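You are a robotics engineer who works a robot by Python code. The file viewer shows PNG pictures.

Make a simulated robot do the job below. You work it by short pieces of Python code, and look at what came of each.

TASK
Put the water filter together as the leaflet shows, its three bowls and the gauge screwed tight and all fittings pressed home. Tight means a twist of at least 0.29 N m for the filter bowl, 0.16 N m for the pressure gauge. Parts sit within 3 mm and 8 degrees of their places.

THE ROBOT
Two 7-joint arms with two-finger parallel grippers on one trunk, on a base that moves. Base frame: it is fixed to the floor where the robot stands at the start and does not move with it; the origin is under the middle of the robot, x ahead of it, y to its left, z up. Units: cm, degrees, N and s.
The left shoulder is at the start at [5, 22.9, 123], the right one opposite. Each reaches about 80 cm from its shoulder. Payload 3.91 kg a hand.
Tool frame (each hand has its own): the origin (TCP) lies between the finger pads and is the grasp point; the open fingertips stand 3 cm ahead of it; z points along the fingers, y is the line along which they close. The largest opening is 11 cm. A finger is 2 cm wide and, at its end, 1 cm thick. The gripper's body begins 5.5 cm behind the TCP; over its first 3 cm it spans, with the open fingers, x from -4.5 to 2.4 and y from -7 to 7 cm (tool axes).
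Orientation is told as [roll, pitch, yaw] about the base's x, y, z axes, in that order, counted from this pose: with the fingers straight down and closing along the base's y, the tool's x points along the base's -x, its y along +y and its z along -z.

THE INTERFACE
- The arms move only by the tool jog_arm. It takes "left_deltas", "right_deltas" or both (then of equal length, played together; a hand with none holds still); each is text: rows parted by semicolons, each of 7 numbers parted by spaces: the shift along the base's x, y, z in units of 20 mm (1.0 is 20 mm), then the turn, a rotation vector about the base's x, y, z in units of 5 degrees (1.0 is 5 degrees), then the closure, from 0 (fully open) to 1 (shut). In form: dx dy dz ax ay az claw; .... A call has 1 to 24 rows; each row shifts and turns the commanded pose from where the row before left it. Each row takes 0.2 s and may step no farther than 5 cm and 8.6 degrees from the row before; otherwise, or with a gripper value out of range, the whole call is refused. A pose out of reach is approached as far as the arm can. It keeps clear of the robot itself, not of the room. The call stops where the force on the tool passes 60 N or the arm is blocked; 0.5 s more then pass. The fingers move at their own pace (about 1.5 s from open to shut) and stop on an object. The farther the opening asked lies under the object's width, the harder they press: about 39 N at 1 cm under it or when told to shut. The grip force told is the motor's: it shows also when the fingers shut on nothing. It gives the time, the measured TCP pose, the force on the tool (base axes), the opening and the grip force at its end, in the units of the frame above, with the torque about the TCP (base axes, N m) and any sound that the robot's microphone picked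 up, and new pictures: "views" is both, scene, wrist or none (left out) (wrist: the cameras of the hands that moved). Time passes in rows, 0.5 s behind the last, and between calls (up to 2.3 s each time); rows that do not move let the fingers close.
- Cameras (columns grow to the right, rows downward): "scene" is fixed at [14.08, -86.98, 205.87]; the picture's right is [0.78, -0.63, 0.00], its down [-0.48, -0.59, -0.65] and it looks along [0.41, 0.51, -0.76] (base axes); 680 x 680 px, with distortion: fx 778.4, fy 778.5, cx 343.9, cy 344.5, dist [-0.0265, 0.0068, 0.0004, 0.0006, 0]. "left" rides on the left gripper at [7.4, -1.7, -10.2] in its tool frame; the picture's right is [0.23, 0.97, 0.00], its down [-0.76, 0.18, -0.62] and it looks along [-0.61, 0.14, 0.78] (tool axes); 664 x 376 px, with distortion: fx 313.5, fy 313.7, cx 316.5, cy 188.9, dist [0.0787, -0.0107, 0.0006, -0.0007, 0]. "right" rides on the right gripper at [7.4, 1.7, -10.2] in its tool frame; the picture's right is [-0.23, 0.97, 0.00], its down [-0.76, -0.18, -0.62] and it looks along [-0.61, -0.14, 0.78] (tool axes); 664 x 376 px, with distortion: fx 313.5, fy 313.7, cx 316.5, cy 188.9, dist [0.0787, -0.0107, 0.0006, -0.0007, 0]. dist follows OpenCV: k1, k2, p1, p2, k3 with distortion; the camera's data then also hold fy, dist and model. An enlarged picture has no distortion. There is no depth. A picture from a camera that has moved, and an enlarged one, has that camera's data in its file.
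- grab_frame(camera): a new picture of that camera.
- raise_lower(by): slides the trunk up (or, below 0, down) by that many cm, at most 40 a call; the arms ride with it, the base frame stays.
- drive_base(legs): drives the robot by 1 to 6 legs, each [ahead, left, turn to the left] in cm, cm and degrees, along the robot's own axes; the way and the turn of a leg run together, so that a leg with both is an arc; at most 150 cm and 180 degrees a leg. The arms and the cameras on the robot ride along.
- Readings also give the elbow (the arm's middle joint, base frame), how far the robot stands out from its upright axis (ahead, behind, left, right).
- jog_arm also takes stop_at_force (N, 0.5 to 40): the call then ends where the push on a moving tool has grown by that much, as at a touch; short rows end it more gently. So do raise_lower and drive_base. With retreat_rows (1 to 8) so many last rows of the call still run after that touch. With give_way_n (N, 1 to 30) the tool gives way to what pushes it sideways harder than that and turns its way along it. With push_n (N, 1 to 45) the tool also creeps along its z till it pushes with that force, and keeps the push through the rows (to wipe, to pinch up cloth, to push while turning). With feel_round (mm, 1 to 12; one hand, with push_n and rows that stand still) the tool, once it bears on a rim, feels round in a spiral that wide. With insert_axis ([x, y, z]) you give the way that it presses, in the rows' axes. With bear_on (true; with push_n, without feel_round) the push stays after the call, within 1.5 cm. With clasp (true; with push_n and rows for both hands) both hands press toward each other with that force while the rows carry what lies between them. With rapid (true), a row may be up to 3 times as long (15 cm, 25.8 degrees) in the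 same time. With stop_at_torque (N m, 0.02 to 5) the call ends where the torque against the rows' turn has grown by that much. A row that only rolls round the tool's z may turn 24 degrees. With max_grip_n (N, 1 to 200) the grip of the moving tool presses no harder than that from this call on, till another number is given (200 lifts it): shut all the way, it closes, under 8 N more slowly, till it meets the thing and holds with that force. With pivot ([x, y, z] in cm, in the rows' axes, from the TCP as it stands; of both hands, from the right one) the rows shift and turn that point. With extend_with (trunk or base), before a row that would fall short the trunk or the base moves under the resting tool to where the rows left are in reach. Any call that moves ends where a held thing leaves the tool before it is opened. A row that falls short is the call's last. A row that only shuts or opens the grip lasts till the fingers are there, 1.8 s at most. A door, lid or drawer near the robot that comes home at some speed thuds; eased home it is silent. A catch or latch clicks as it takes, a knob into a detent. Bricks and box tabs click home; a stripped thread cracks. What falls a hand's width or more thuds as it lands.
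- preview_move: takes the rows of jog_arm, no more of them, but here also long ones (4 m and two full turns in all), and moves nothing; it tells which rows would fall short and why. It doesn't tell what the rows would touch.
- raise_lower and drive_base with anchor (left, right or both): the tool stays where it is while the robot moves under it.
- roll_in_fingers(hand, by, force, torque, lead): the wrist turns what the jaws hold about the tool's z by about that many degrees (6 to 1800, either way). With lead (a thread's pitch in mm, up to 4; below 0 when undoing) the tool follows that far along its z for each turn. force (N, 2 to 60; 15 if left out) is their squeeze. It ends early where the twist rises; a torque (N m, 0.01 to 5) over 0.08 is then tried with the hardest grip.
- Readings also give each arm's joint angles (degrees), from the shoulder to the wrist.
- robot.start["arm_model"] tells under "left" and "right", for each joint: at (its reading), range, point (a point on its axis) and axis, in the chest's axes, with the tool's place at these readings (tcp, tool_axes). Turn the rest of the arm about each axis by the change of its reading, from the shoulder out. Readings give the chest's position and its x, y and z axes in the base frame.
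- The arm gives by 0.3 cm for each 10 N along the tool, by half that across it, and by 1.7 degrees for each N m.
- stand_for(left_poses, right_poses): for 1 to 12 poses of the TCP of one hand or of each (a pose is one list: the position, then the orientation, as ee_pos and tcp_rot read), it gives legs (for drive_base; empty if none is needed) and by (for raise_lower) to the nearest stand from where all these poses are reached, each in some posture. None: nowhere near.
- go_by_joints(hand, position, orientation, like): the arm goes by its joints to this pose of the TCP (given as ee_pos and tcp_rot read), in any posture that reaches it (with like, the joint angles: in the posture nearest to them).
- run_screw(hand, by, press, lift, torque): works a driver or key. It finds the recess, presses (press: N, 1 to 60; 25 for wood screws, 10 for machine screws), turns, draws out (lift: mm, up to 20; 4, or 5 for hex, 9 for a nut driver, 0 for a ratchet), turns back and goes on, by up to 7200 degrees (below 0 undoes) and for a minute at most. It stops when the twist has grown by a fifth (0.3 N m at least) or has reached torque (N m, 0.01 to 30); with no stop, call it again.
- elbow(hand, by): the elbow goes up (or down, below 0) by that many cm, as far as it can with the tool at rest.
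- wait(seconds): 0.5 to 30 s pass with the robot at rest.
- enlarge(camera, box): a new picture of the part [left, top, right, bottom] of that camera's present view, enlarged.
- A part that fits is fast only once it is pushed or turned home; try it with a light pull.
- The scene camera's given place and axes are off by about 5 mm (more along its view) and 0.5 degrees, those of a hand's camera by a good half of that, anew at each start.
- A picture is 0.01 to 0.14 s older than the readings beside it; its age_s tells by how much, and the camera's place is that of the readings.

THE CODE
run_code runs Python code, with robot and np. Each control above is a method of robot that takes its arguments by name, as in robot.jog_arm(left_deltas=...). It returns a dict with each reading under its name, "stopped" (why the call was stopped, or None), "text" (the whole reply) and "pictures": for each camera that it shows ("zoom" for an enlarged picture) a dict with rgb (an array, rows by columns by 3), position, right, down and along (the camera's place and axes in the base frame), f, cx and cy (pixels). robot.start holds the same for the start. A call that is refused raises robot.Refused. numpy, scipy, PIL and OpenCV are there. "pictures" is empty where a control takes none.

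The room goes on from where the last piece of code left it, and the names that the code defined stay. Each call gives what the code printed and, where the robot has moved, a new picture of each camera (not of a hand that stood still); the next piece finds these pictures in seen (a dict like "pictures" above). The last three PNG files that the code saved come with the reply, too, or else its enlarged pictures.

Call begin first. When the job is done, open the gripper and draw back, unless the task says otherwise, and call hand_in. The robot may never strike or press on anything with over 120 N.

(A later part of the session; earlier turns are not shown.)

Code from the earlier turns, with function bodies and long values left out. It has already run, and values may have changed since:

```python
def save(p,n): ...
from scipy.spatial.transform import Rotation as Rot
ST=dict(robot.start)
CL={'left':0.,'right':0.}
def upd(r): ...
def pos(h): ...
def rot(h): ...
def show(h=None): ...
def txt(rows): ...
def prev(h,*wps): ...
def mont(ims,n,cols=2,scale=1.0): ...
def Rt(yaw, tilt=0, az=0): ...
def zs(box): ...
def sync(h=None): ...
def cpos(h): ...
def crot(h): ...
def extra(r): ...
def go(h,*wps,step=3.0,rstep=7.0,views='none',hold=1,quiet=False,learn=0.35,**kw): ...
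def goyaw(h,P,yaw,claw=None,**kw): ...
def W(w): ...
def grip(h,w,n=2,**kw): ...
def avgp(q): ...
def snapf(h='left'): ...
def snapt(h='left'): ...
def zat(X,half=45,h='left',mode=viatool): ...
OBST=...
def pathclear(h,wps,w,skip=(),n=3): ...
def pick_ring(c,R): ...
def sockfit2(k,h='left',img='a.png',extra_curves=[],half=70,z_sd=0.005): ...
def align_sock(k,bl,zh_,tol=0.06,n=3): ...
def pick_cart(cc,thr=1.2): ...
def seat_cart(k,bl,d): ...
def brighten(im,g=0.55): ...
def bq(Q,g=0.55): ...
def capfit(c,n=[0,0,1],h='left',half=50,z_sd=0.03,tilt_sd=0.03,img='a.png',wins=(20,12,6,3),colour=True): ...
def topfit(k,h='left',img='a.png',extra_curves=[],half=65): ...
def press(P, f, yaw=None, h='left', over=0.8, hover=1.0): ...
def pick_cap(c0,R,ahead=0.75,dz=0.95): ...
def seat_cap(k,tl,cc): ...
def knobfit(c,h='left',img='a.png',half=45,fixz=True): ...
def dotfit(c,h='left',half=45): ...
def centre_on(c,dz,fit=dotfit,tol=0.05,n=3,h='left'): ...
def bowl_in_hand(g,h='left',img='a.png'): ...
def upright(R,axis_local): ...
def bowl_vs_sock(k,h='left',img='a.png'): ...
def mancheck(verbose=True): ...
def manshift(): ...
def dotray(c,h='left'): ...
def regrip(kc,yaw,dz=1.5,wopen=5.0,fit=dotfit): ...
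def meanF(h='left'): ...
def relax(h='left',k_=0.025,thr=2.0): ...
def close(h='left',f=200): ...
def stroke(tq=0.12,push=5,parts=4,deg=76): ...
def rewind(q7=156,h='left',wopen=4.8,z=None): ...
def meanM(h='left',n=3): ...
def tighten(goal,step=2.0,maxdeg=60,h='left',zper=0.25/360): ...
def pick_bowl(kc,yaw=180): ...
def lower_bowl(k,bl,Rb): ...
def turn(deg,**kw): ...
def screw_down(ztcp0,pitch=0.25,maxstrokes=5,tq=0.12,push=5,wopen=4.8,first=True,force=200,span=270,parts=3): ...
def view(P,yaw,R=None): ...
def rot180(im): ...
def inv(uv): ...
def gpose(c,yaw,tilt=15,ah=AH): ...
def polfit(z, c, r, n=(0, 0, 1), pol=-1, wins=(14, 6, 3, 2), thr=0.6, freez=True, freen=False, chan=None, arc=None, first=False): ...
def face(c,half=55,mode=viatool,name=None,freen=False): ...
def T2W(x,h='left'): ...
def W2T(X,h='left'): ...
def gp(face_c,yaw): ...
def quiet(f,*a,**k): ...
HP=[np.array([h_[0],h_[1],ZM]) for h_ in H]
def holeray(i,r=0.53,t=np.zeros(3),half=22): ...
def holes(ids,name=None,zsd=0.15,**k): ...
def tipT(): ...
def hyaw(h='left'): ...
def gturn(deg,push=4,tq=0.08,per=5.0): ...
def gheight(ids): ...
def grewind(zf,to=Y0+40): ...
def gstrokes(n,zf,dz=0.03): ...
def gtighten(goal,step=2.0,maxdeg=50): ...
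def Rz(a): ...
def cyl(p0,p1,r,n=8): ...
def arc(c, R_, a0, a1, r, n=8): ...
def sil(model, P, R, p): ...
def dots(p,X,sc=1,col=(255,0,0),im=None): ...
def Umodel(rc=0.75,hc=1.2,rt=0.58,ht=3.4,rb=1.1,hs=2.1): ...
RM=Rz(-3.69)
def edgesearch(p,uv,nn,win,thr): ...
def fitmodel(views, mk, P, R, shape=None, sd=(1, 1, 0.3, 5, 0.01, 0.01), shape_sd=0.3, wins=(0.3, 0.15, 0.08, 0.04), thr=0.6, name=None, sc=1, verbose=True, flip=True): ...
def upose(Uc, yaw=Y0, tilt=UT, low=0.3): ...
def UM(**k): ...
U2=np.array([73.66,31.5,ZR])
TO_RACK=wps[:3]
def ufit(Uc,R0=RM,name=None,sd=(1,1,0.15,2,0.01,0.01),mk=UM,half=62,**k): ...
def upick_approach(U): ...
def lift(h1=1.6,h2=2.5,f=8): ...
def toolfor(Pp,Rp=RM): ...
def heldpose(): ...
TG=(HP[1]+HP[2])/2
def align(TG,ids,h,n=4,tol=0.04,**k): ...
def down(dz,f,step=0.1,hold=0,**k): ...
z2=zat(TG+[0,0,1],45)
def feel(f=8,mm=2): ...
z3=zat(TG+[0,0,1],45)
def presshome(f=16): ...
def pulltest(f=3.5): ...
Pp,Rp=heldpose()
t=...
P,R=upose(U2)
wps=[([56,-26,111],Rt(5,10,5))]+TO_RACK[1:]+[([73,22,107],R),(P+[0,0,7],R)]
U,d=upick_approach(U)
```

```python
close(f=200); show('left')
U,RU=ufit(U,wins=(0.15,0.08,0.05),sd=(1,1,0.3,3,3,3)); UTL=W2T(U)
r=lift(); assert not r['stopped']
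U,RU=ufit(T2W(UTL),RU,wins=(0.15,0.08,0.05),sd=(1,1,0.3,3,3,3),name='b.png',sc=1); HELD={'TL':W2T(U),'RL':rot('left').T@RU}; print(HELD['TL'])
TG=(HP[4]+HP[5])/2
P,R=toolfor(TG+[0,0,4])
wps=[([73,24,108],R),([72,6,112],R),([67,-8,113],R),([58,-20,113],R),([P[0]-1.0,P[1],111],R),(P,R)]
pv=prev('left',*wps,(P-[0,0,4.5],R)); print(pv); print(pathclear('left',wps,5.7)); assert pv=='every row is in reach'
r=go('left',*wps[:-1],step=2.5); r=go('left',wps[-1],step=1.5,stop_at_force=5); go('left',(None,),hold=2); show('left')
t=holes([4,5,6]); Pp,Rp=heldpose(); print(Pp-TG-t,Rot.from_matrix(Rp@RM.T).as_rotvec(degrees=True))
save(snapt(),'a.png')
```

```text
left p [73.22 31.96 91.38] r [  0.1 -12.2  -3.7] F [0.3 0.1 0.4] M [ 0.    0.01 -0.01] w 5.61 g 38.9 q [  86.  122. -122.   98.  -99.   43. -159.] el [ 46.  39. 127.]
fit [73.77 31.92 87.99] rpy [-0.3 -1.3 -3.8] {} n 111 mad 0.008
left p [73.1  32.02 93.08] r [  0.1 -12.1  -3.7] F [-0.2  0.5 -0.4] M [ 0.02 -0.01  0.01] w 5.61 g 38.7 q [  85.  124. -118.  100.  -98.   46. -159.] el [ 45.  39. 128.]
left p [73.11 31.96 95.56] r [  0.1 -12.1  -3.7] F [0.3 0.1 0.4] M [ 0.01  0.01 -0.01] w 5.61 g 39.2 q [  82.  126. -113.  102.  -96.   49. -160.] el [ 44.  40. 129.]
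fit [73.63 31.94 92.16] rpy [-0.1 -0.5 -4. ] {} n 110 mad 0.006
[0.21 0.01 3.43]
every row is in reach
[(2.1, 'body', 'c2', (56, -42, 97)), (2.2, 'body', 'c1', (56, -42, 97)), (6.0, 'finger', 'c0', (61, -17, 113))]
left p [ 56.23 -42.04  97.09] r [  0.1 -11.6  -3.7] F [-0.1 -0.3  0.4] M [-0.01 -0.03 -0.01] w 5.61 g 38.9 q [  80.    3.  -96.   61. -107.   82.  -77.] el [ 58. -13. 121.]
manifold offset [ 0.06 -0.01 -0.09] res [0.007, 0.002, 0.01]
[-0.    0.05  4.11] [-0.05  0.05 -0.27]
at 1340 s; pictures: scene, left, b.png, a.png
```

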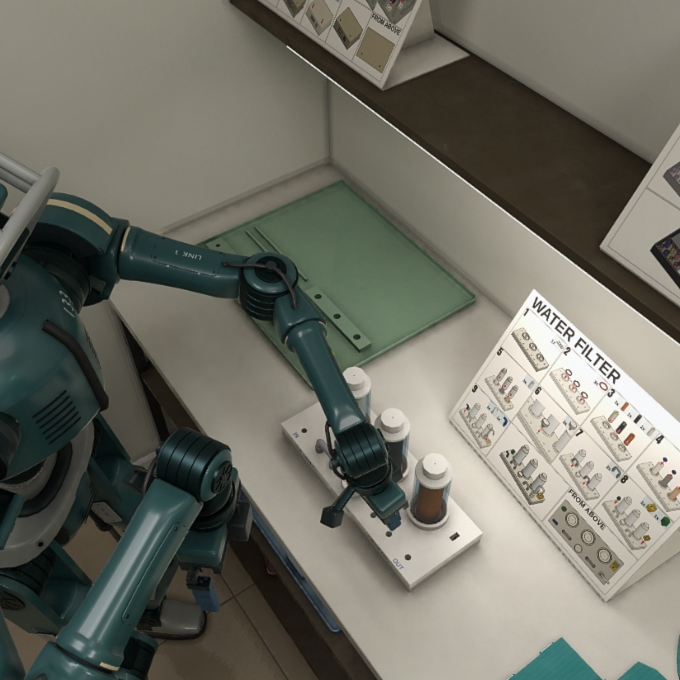

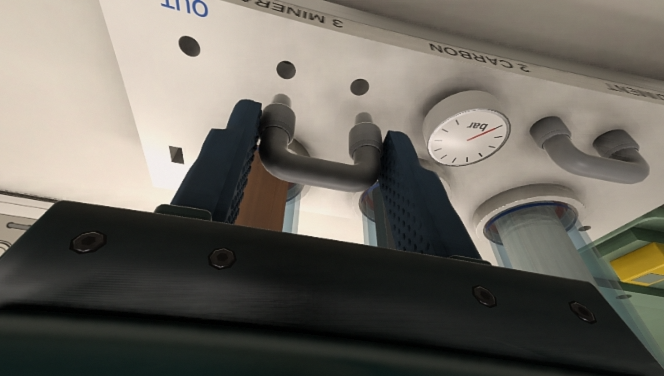

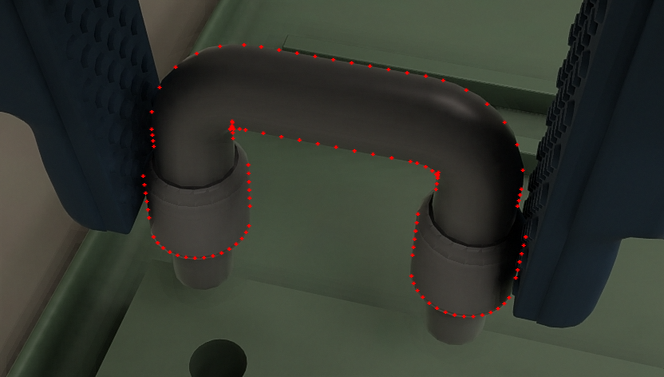

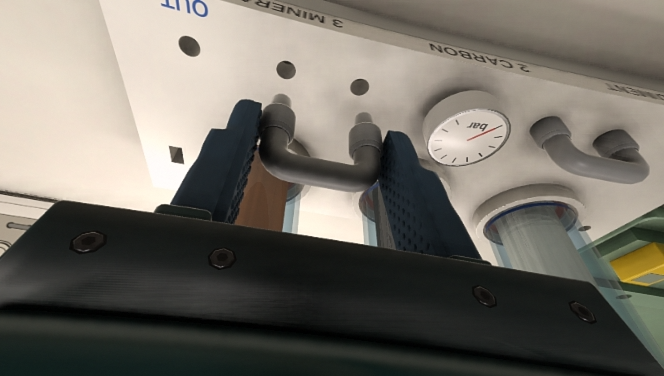

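```python
t,d=align(TG,[4,5,6],2.4,n=3)
r=down(0.8,3,step=0.3)
r=down(1.9,4)
z2=zat(TG+[0,0,1],45)
r=feel(8,2)
z3=zat(TG+[0,0,1],45); mont([rot180(z2['rgb']),rot180(z3['rgb'])],'a.png',2)
```

```text
need [ 0.   -0.05 -1.71] offset [ 0.06 -0.01 -0.09]
need [-0.09 -0.1  -0.02] offset [-0.01 -0.06 -0.01]
need [-0.03 -0.02 -0.01] offset [-0.07 -0.12  0.  ]
left p [ 56.1  -42.08  94.6 ] r [  0.  -11.6  -3.5] F [ 1.1  0.  -0.4] M [ 0.   -0.02  0.01] w 5.61 g 39.0 q [  78.    2.  -97.   58. -108.   80.  -77.] el [ 58. -13. 120.]
  part rel [-0.07 -0.    1.54]
  >> heard: snap | stopped in row 18 (left hand): the force on the tool changed by as much as was asked; the commanded pose now lies on the row's line, as far along as the tool got
left p [ 56.2  -42.15  93.18] r [  0.  -11.7  -3.5] F [0.3 0.4 0.9] M [-0.03 -0.03  0.01] w 5.61 g 39.4 q [  76.    1.  -98.   56. -109.   78.  -78.] el [ 57. -13. 119.]
  part rel [ 0.03 -0.08  0.12]
the left tool went since the first touch: [0.0, 0.0, -0.01]
left p [ 56.19 -42.15  93.17] r [ -0.1 -11.7  -2.9] F [ 0.7 -3.   6.7] M [-0.03  0.01 -0.28] w 5.61 g 39.2 q [  76.    1.  -98.   57. -109.   78.  -77.] el [ 57. -13. 119.]
  part rel [ 0.02 -0.08  0.11]
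at 1364 s; pictures: scene, left, a.png
```

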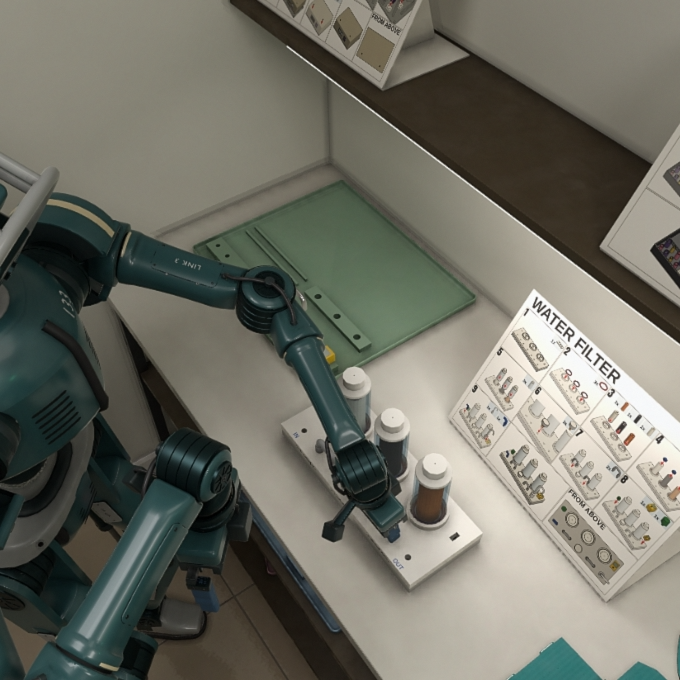

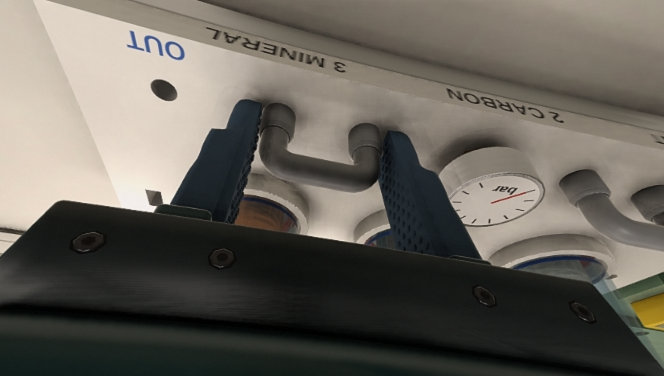

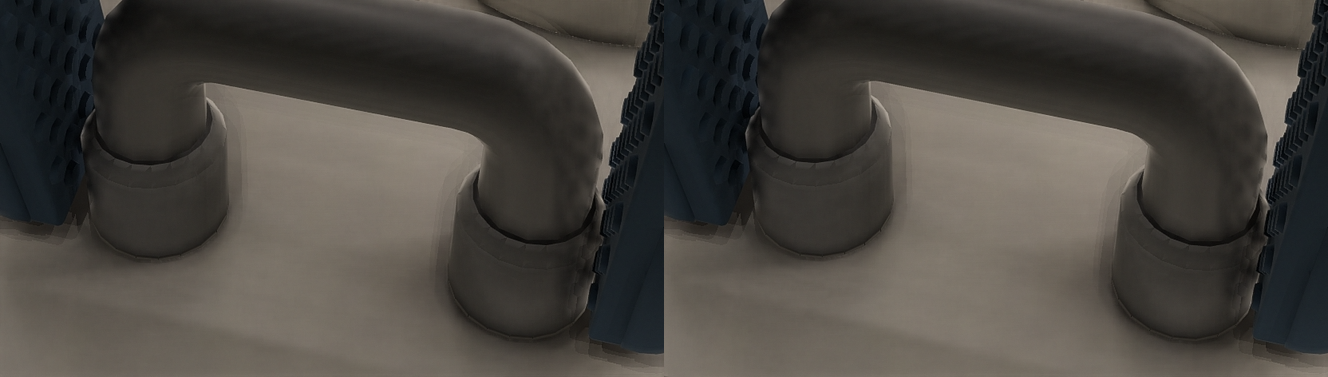

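```python
go('left',(cpos('left')+[0,-0.03,0.1],Rz(-0.9)@crot('left')),learn=0,hold=2); show('left')
r=presshome(15)
pulltest()
go('left',(cpos('left')+[0,0,-0.1],),learn=0,hold=1)
grip('left',6.6,n=3); sync('left')
for dz in (3.5,2,2):
    r=go('left',(cpos('left')+[-0.1*dz,0,dz],),step=1.0,stop_at_force=5,hold=2,learn=0)
    t=quiet(holes,[6],zsd=0.01); U,RU=quiet(ufit,TG,RM,wins=(0.2,0.1,0.05),sd=(1,1,0.3,3,3,3),name='a.png'); print(U-TG,t,np.round(Rot.from_matrix(RU@RM.T).as_rotvec(degrees=True),1))
r=go('left',([55,-40,111],Rt(5,10,5),0),step=2); show('left')
```

```text
left p [ 56.19 -42.14  93.17] r [ -0.1 -11.8  -3. ] F [ 0.7 -4.9  4.9] M [ 0.11 -0.01  0.39] w 5.61 g 39.2 q [  76.    1.  -98.   57. -109.   78.  -77.] el [ 57. -13. 120.]
  >> heard: pop | stopped in row 14 (left hand): the force on the tool changed by as much as was asked; the commanded pose now lies on the row's line, as far along as the tool got
left p [ 56.24 -42.11  93.15] r [ -0.2 -11.4  -3.8] F [ 0.2 -0.3  1.4] M [-0.06  0.    0.  ] w 5.61 g 38.7 q [  76.    1.  -98.   57. -108.   78.  -78.] el [ 57. -13. 119.]
  part rel [ 0.06 -0.05  0.08]
pull 1.81 [-0.07, -0.14, 0.39, -0.73, -0.98, -1.29, -2.16, -2.0, -0.82, -0.79] moved [-0.05  0.11  0.11]
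  rest [0.69, -4.02, -0.98]
[-0.01 -0.1   0.02] [ 0.01 -0.11  0.  ] [ 0.1 -0.2 -0.3]
[ 0.01 -0.04 -0.  ] [ 0.01 -0.04 -0.  ] [-0.1 -0.1 -0.4]
[-0.04  0.13 -0.07] [-0.07  0.15  0.  ] [-0.1 -0.  -0.4]
left p [ 55.07 -39.87 111.19] r [  0.  -10.1   4.9] F [ 0.1 -0.5 -0.1] M [-0.01 -0.01  0.  ] w 11.01 g 0.1 q [ 92.   8. -89.  72. -98.  96. -66.] el [ 60. -11. 129.]
at 1385 s; pictures: scene, left, a.png
```

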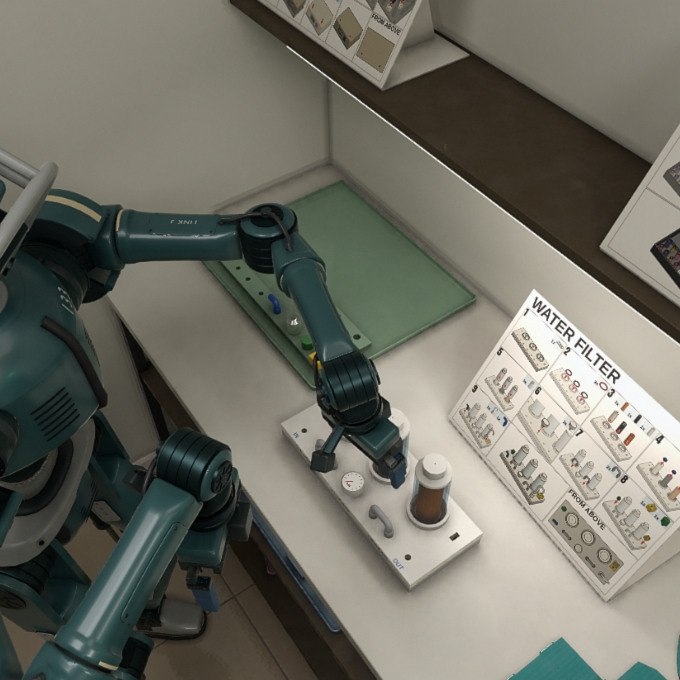

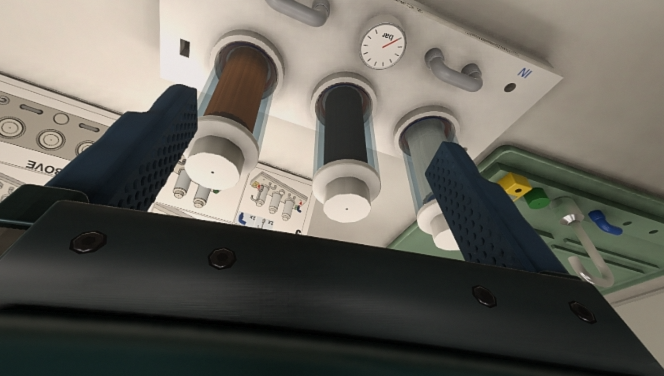

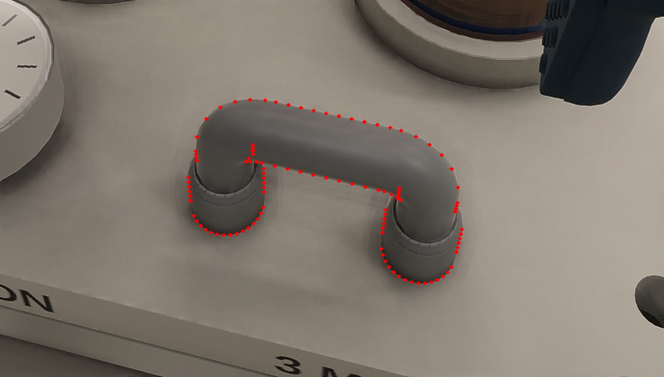

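```python
P,R=upose(TG)
r=go('left',(P+[-1,0,12],R,W(6.6)),(P+[0,0,7],R),step=2,hold=2); go('left',(None,),hold=1)
U,RU=ufit(TG)
U,d=upick_approach(U)
```

```text
fit [ 56.69 -42.07  89.62] rpy [ 0. -0. -4.] {} n 106 mad 0.006
fit [ 56.74 -42.03  89.63] rpy [ 0.  -0.  -4.1] {} n 112 mad 0.007
need [ 0.09  0.17 -1.73]
fit [ 56.66 -42.12  89.64] rpy [-0.  -0.  -3.9] {} n 112 mad 0.006
need [-0.01 -0.12 -0.01]
left p [ 56.13 -41.97  93.09] r [  0.2 -12.2  -4. ] F [-0.5 -0.3  0.4] M [0.   0.04 0.03] w 6.6 g 0.0 q [  76.    1. -100.   56. -108.   77.  -78.] el [ 57. -13. 120.]
at 1392 s; pictures: scene, left, a.png
```

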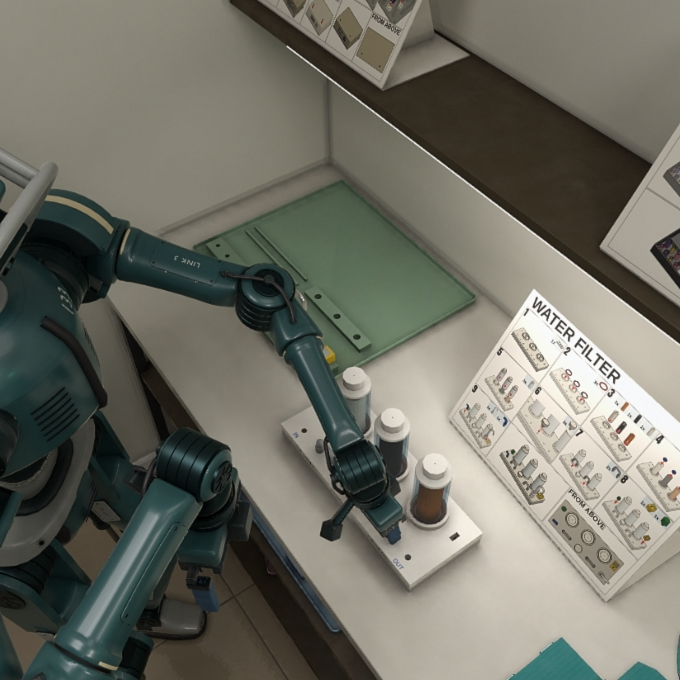

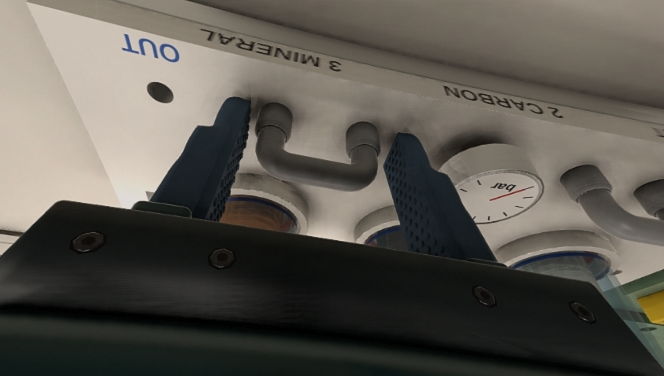

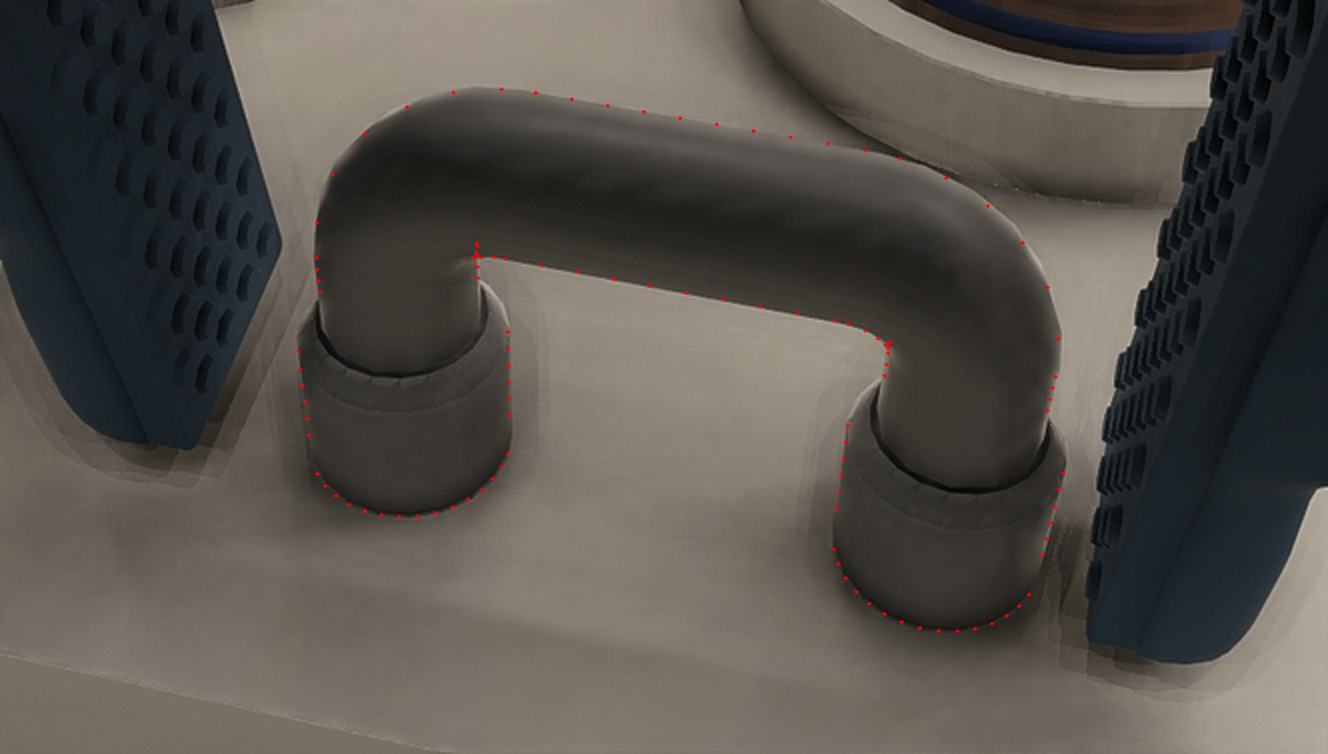

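```python
go('left',(cpos('left')+[0,-0.11,0],),learn=0,hold=2)
U,RU=ufit(U,wins=(0.15,0.08,0.05)); print(W2T(U))
close(f=200); show('left')
U,RU=ufit(U,wins=(0.15,0.08,0.05),sd=(1,1,0.3,3,3,3)); HELD={'TL':W2T(U),'RL':rot('left').T@RU}
log=[]
for i in range(8):
    r=go('left',(cpos('left')+[0,0,0.1],),learn=0,hold=2); F=ST['left_mean force']; print(F,np.round(heldpose()[0]-TG,2),ST['left_moment'])
    if F[2]<-4.5: break
    relax(thr=2.0)
mont([rot180(zat(TG+[0,0,1],45)['rgb'])],'a.png',1)
```

```text
fit [ 56.59 -42.1   89.61] rpy [-0.  -0.  -3.9] {} n 111 mad 0.006
[0.24 0.01 3.48]
left p [ 56.09 -42.09  93.05] r [  0.2 -12.1  -4. ] F [1.  0.  0.2] M [ 0.   -0.01  0.01] w 5.63 g 39.0 q [  76.    0. -100.   56. -108.   77.  -78.] el [ 57. -13. 120.]
fit [ 56.58 -42.11  89.64] rpy [-0.2 -0.5 -4.2] {} n 112 mad 0.005
[-0.09, 0.29, 0.17] [-0.1  -0.06  0.21] [0.0, 0.02, -0.02]
[-0.86, -0.65, -0.62] [0.12 0.09 0.16] [-0.05, 0.04, -0.02]
[-0.65, -0.6, -0.72] [0.04 0.05 0.36] [-0.01, 0.01, 0.0]
[-0.57, -0.3, -0.09] [-0.08  0.02  0.49] [-0.01, 0.01, 0.0]
[-0.28, 0.08, -0.04] [0.01 0.   0.63] [0.03, 0.0, 0.0]
[0.0, 0.17, -0.1] [ 0.07 -0.02  0.75] [0.0, 0.02, -0.03]
[-0.63, -0.07, -0.35] [0.02 0.02 0.86] [0.0, -0.02, 0.05]
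[0.21, 0.3, -0.56] [0.03 0.13 0.91] [-0.03, -0.03, 0.01]
at 1400 s; pictures: scene, left, a.png
```

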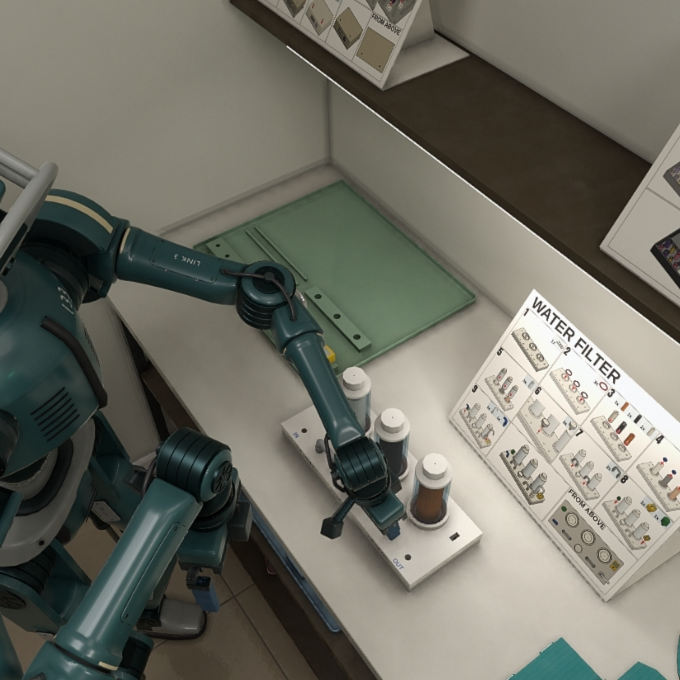

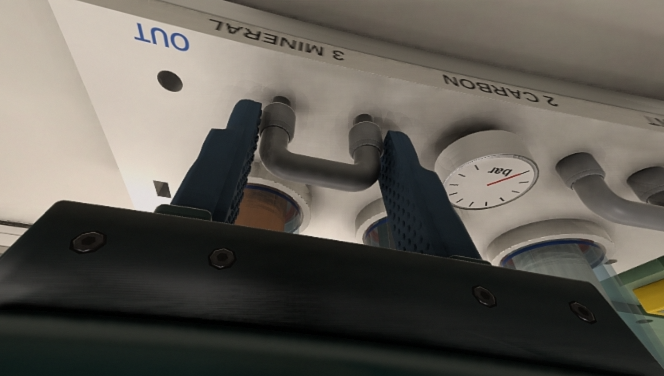

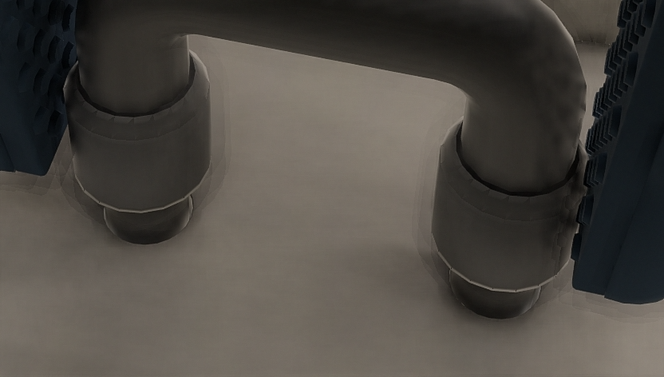

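```python
r=down(1.4,5,step=0.1)
mont([rot180(zat(TG+[0,0,1],45)['rgb'])],'a.png',1)
```

```text
>> heard: snap | stopped in row 13 (left hand): the force on the tool changed by as much as was asked; the commanded pose now lies on the row's line, as far along as the tool got
left p [ 56.14 -42.11  93.11] r [  0.2 -12.2  -4. ] F [0.2 0.3 0.7] M [ 0.04  0.   -0.01] w 5.63 g 39.5 q [  76.    0. -100.   56. -108.   77.  -78.] el [ 57. -13. 120.]
  part rel [-0.02 -0.03  0.04]
at 1403 s; pictures: scene, left, a.png
```

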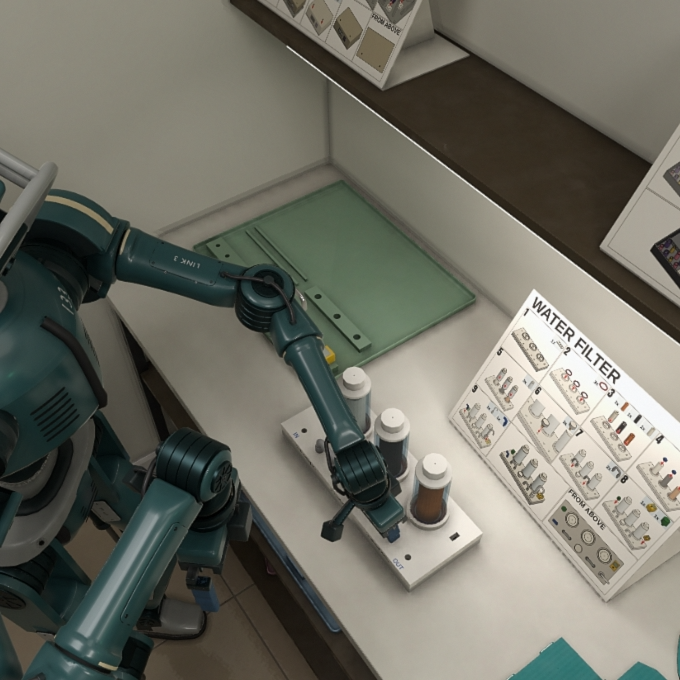

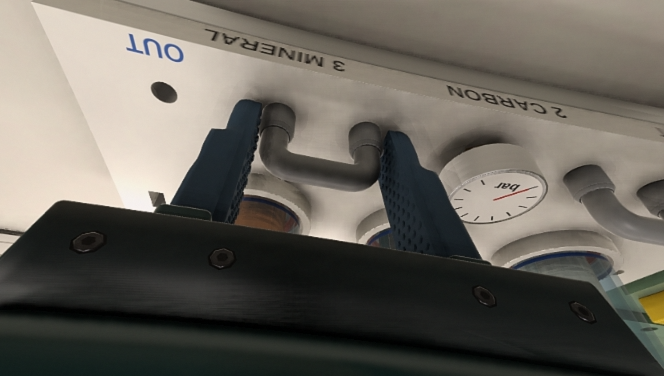

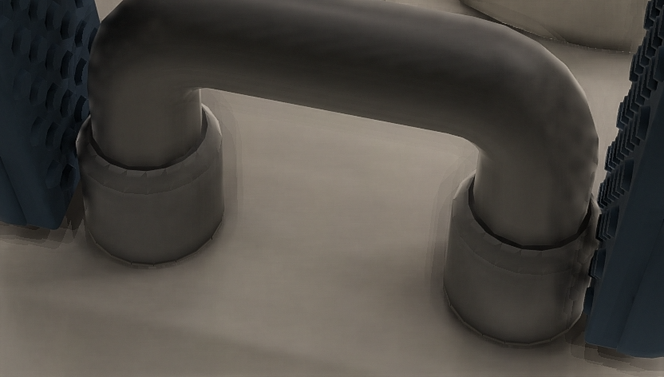

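```python
HEARD=[]
def upd(r):
    for k,v in r.items():
        if k!='pictures': ST[k]=v
    for l in r['text'].split('\n'):
        if 'heard' in l: HEARD.append((ST.get('t'),l)); print('  ** SOUND',l)
    return r
pulltest(3.0); show('left')
go('left',(cpos('left')+[0,0,-0.08],),learn=0,hold=2); show('left')
grip('left',6.6,n=3); sync('left')
for dz in (3.5,3):
    r=go('left',(cpos('left')+[-0.1*dz,0,dz],),step=1.0,stop_at_force=5,hold=2,learn=0)
    t=quiet(holes,[6],zsd=0.01); U,RU=quiet(ufit,TG,RM,wins=(0.2,0.1,0.05),sd=(1,1,0.3,3,3,3),name='a.png'); print(U-TG,t,np.round(Rot.from_matrix(RU@RM.T).as_rotvec(degrees=True),1))
r=go('left',([55,-40,111],Rt(5,10,5),0),step=2); show('left'); print(HEARD)
save(zs([265,275,345,385]),'b.png')
```

```text
pull 0.24 [-2.25, -2.35, -2.04, -4.32] moved [0. 0. 0.]
  rest [-0.66, -1.04, -2.65]
left p [ 56.15 -42.11  93.11] r [  0.2 -12.1  -4. ] F [-0.9  0.  -3. ] M [-0.03  0.04 -0.02] w 5.63 g 38.8 q [  76.    0. -100.   56. -108.   77.  -78.] el [ 57. -14. 120.]
left p [ 56.15 -42.11  93.11] r [  0.1 -12.1  -4. ] F [-1.5 -1.8 -0.2] M [-0.04  0.06 -0.01] w 5.63 g 38.7 q [  76.    1. -100.   56. -108.   77.  -78.] el [ 57. -14. 120.]
[ 0.09 -0.01 -0.  ] [0.06 0.02 0.  ] [-0.2 -0.6 -0.5]
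[0.07 0.01 0.08] [ 0.09  0.   -0.  ] [-0.3 -0.5 -0.5]
left p [ 54.98 -40.   110.88] r [  0.2 -10.1   4.9] F [-0.6  0.6 -0.2] M [-0.04 -0.02 -0.01] w 10.98 g 0.0 q [ 92.   7. -90.  71. -97.  96. -66.] el [ 60. -11. 129.]
[]
at 1414 s; pictures: scene, left, a.png, b.png
```

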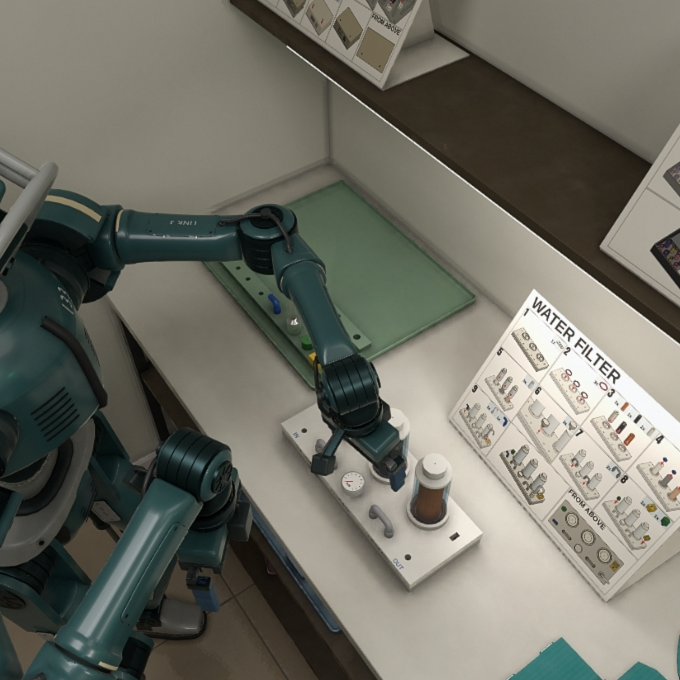

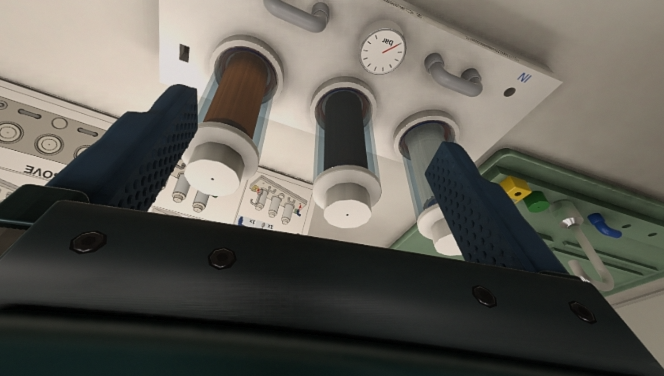

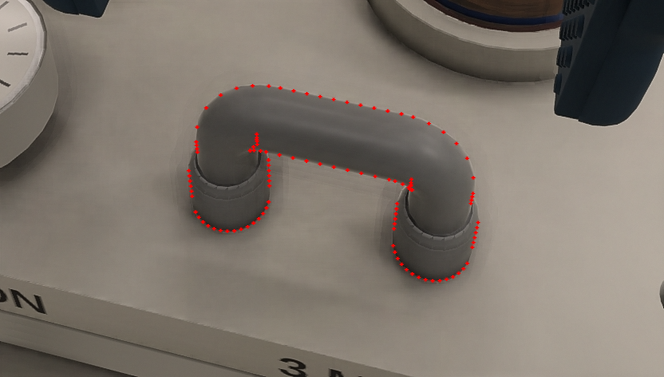

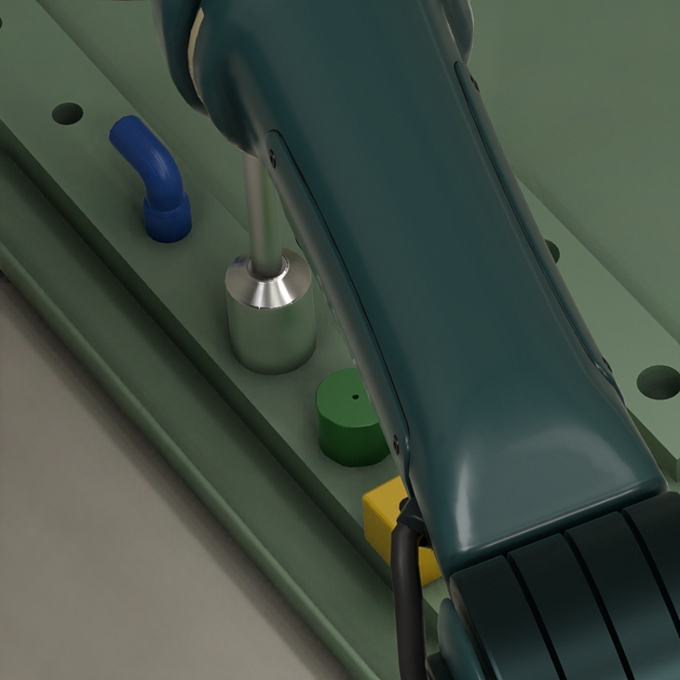

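```python
OBST['tap']=(71.9,1.9,1.7,102.3)
V=[([68,-6,108],Rt(0,10,0)),([65.5,-4,99],Rt(-4,25,-4)),([65.5,-4,109],Rt(-4,10,-4)),([73,-8,108],Rt(70,0,0)),([75,-2,108],Rt(150,0,0))]
wps=[([58,-24,112],Rt(5,10,5)),([66,-10,112],Rt(5,10,5))]
print(prev('left',*wps,*V)); print(pathclear('left',wps+V,11))
```

```text
every row is in reach
[(1.4, 'finger', 'tap', (67, -6, 106)), (2.3, 'finger', 'spout', (67, -6, 106)), (4.2, 'finger', 'c0', (62, -17, 112))]
at 1414 s; pictures: scene
```

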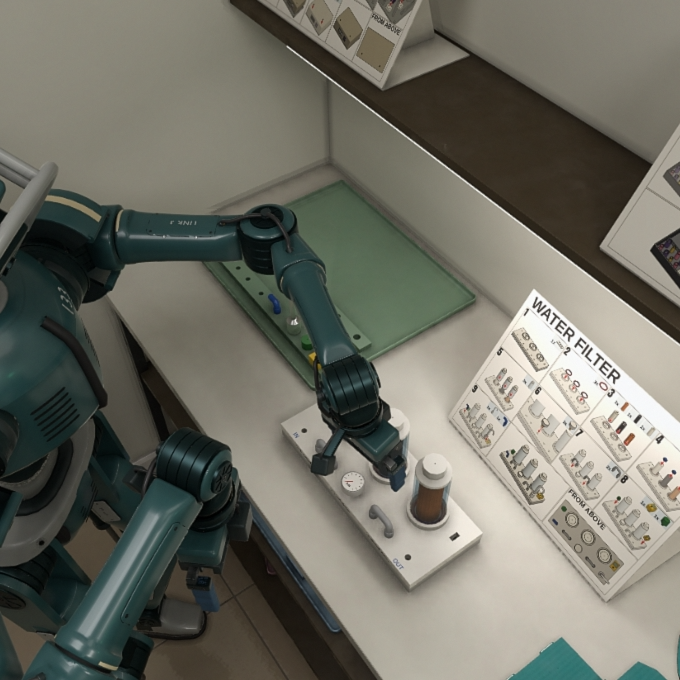

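```python
r=go('left',*wps,step=2.5)
VV=[]
def sview(P,R,pts,half=50):
    r=go('left',(P,R,0),step=2,rstep=6,hold=2); show('left'); p=snapf(); VV.append([p]+[zat(x,half,mode=avgp) for x in pts]); return p
MC=np.array([71.2,-8.5,89.3]); VC=np.array([71.5,-3.3,89.3]); TC_=np.array([71.9,1.9,90.5])
sview([66.5,-5,108],Rt(0,8,0),[MC,VC,TC_])
go('left',([64,-5,106],Rt(-4,14,-4)),step=2)
sview([64.5,-5,98],Rt(-4,22,-4),[MC,VC,TC_])
mont([rot180(i['rgb']) for i in VV[0]],'a.png',2); mont([rot180(i['rgb']) for i in VV[1]],'b.png',2)
```

```text
left p [ 66.47  -5.19 108.03] r [-0.2 -7.9  0.2] F [ 0.2 -0.1  0.4] M [ 0.02 -0.03  0.  ] w 10.98 g 0.1 q [ 87.  80. -88. 128. -99.  90. -86.] el [ 64.  25. 127.]
left p [64.45 -4.98 98.08] r [ -0.1 -22.2  -3.8] F [-0.2 -0.1  0.2] M [0.01 0.01 0.03] w 10.98 g 0.0 q [  72.   75. -100.  134. -135.   80.  -71.] el [ 65.  23. 125.]
at 1421 s; pictures: scene, left, a.png, b.png
```

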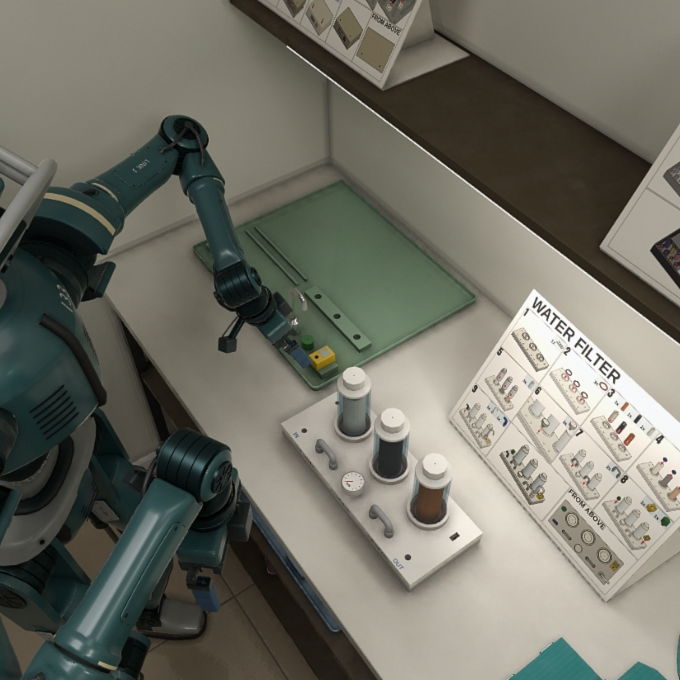

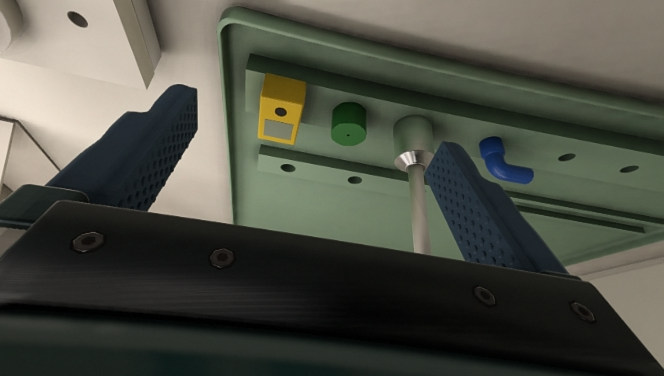

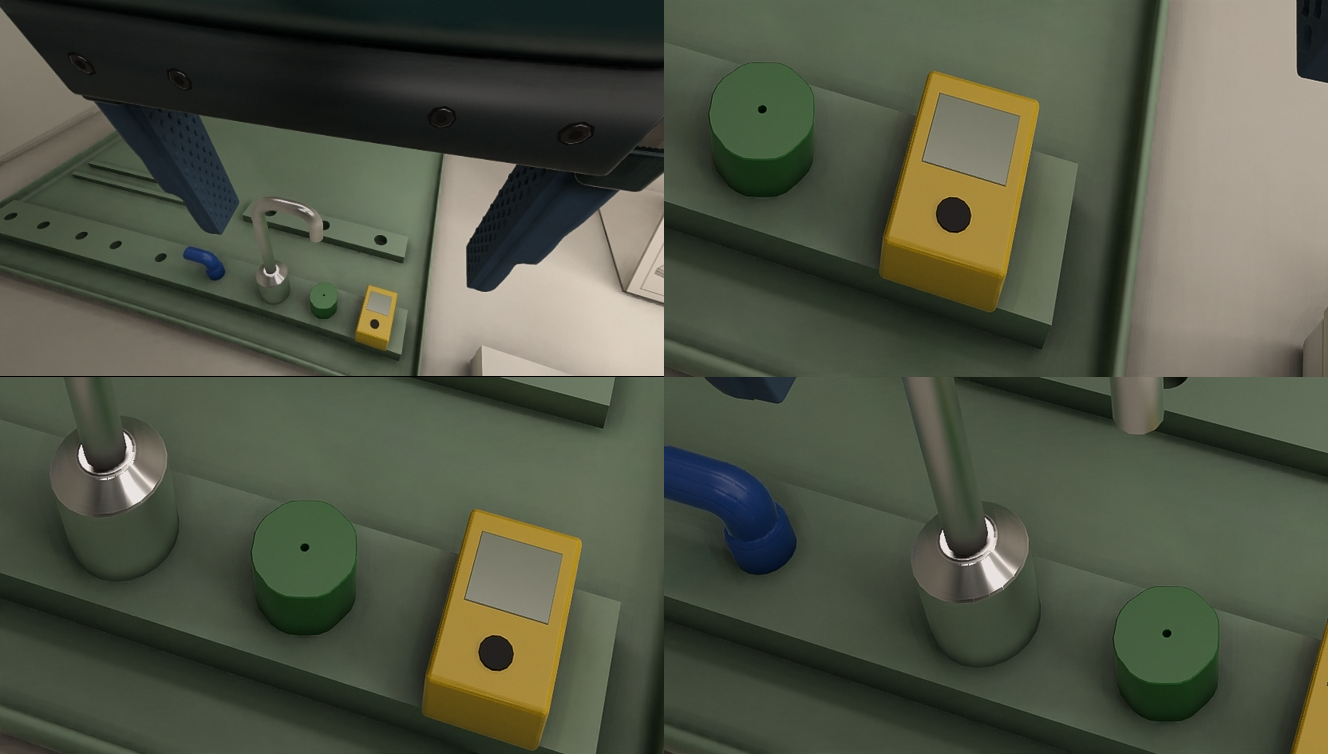

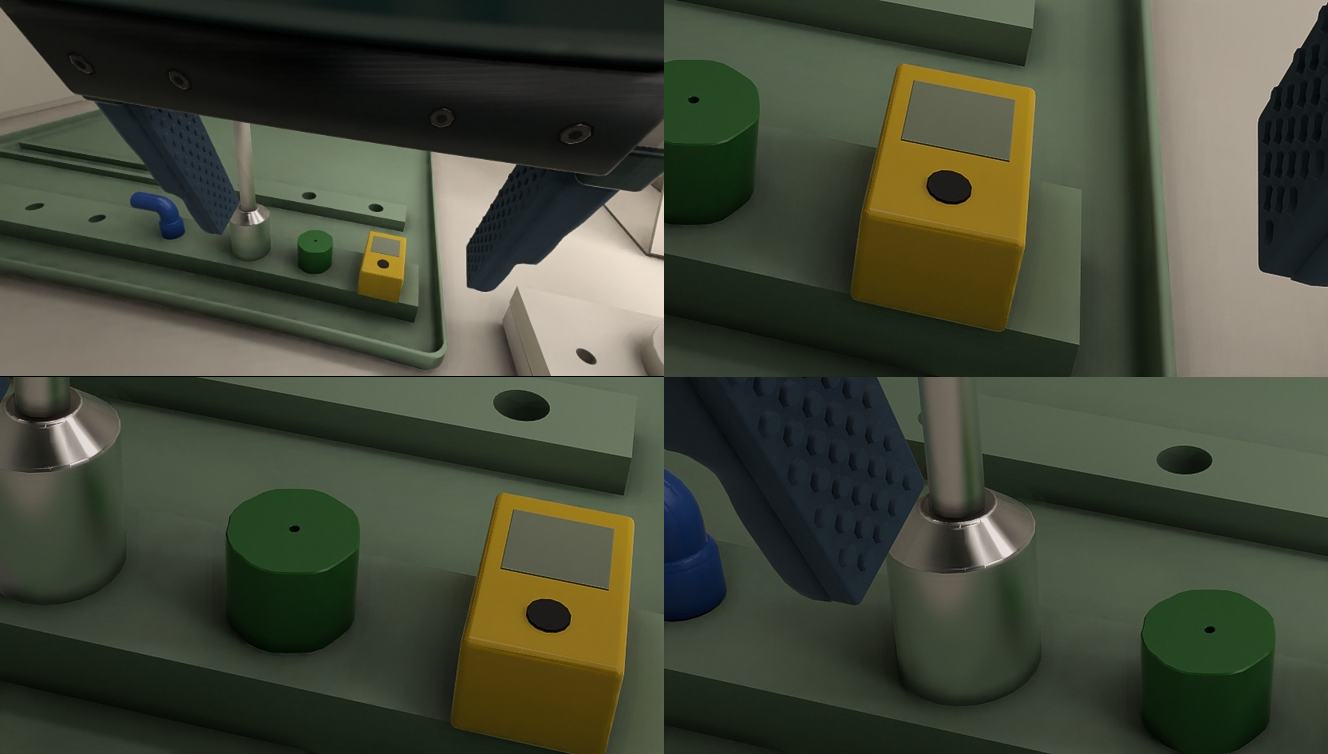

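```python
go('left',([63.5,-5,108],Rt(-4,10,-4)),step=2)
go('left',([66,-6,110],Rt(20,0,0)),step=2)
sview([72,-5,109],Rt(80,0,0),[MC,VC,TC_])
goyaw('left',[74,-3,109],150)
sview([74,-3,109],Rt(170,0,0),[MC,VC,TC_])
mont([i['rgb'] for i in VV[2]],'a.png',2); mont([i['rgb'] for i in VV[3]],'b.png',2)
```

```text
left p [ 72.07  -5.07 109.05] r [ 0.2 -0.1 80.1] F [-0.4  0.  -0.2] M [ 0.01 -0.02  0.02] w 10.98 g 0.1 q [ 84.  77. -83. 111. -91.  91. -21.] el [ 64.  24. 127.]
left p [ 74.03  -2.93 108.96] r [  0.1  -0.1 170. ] F [-0.4 -0.2  1.7] M [0.   0.03 0.02] w 10.98 g 0.2 q [ 80.  80. -79. 108. -91.  92.  64.] el [ 64.  25. 127.]
at 1431 s; pictures: scene, left, a.png, b.png
```

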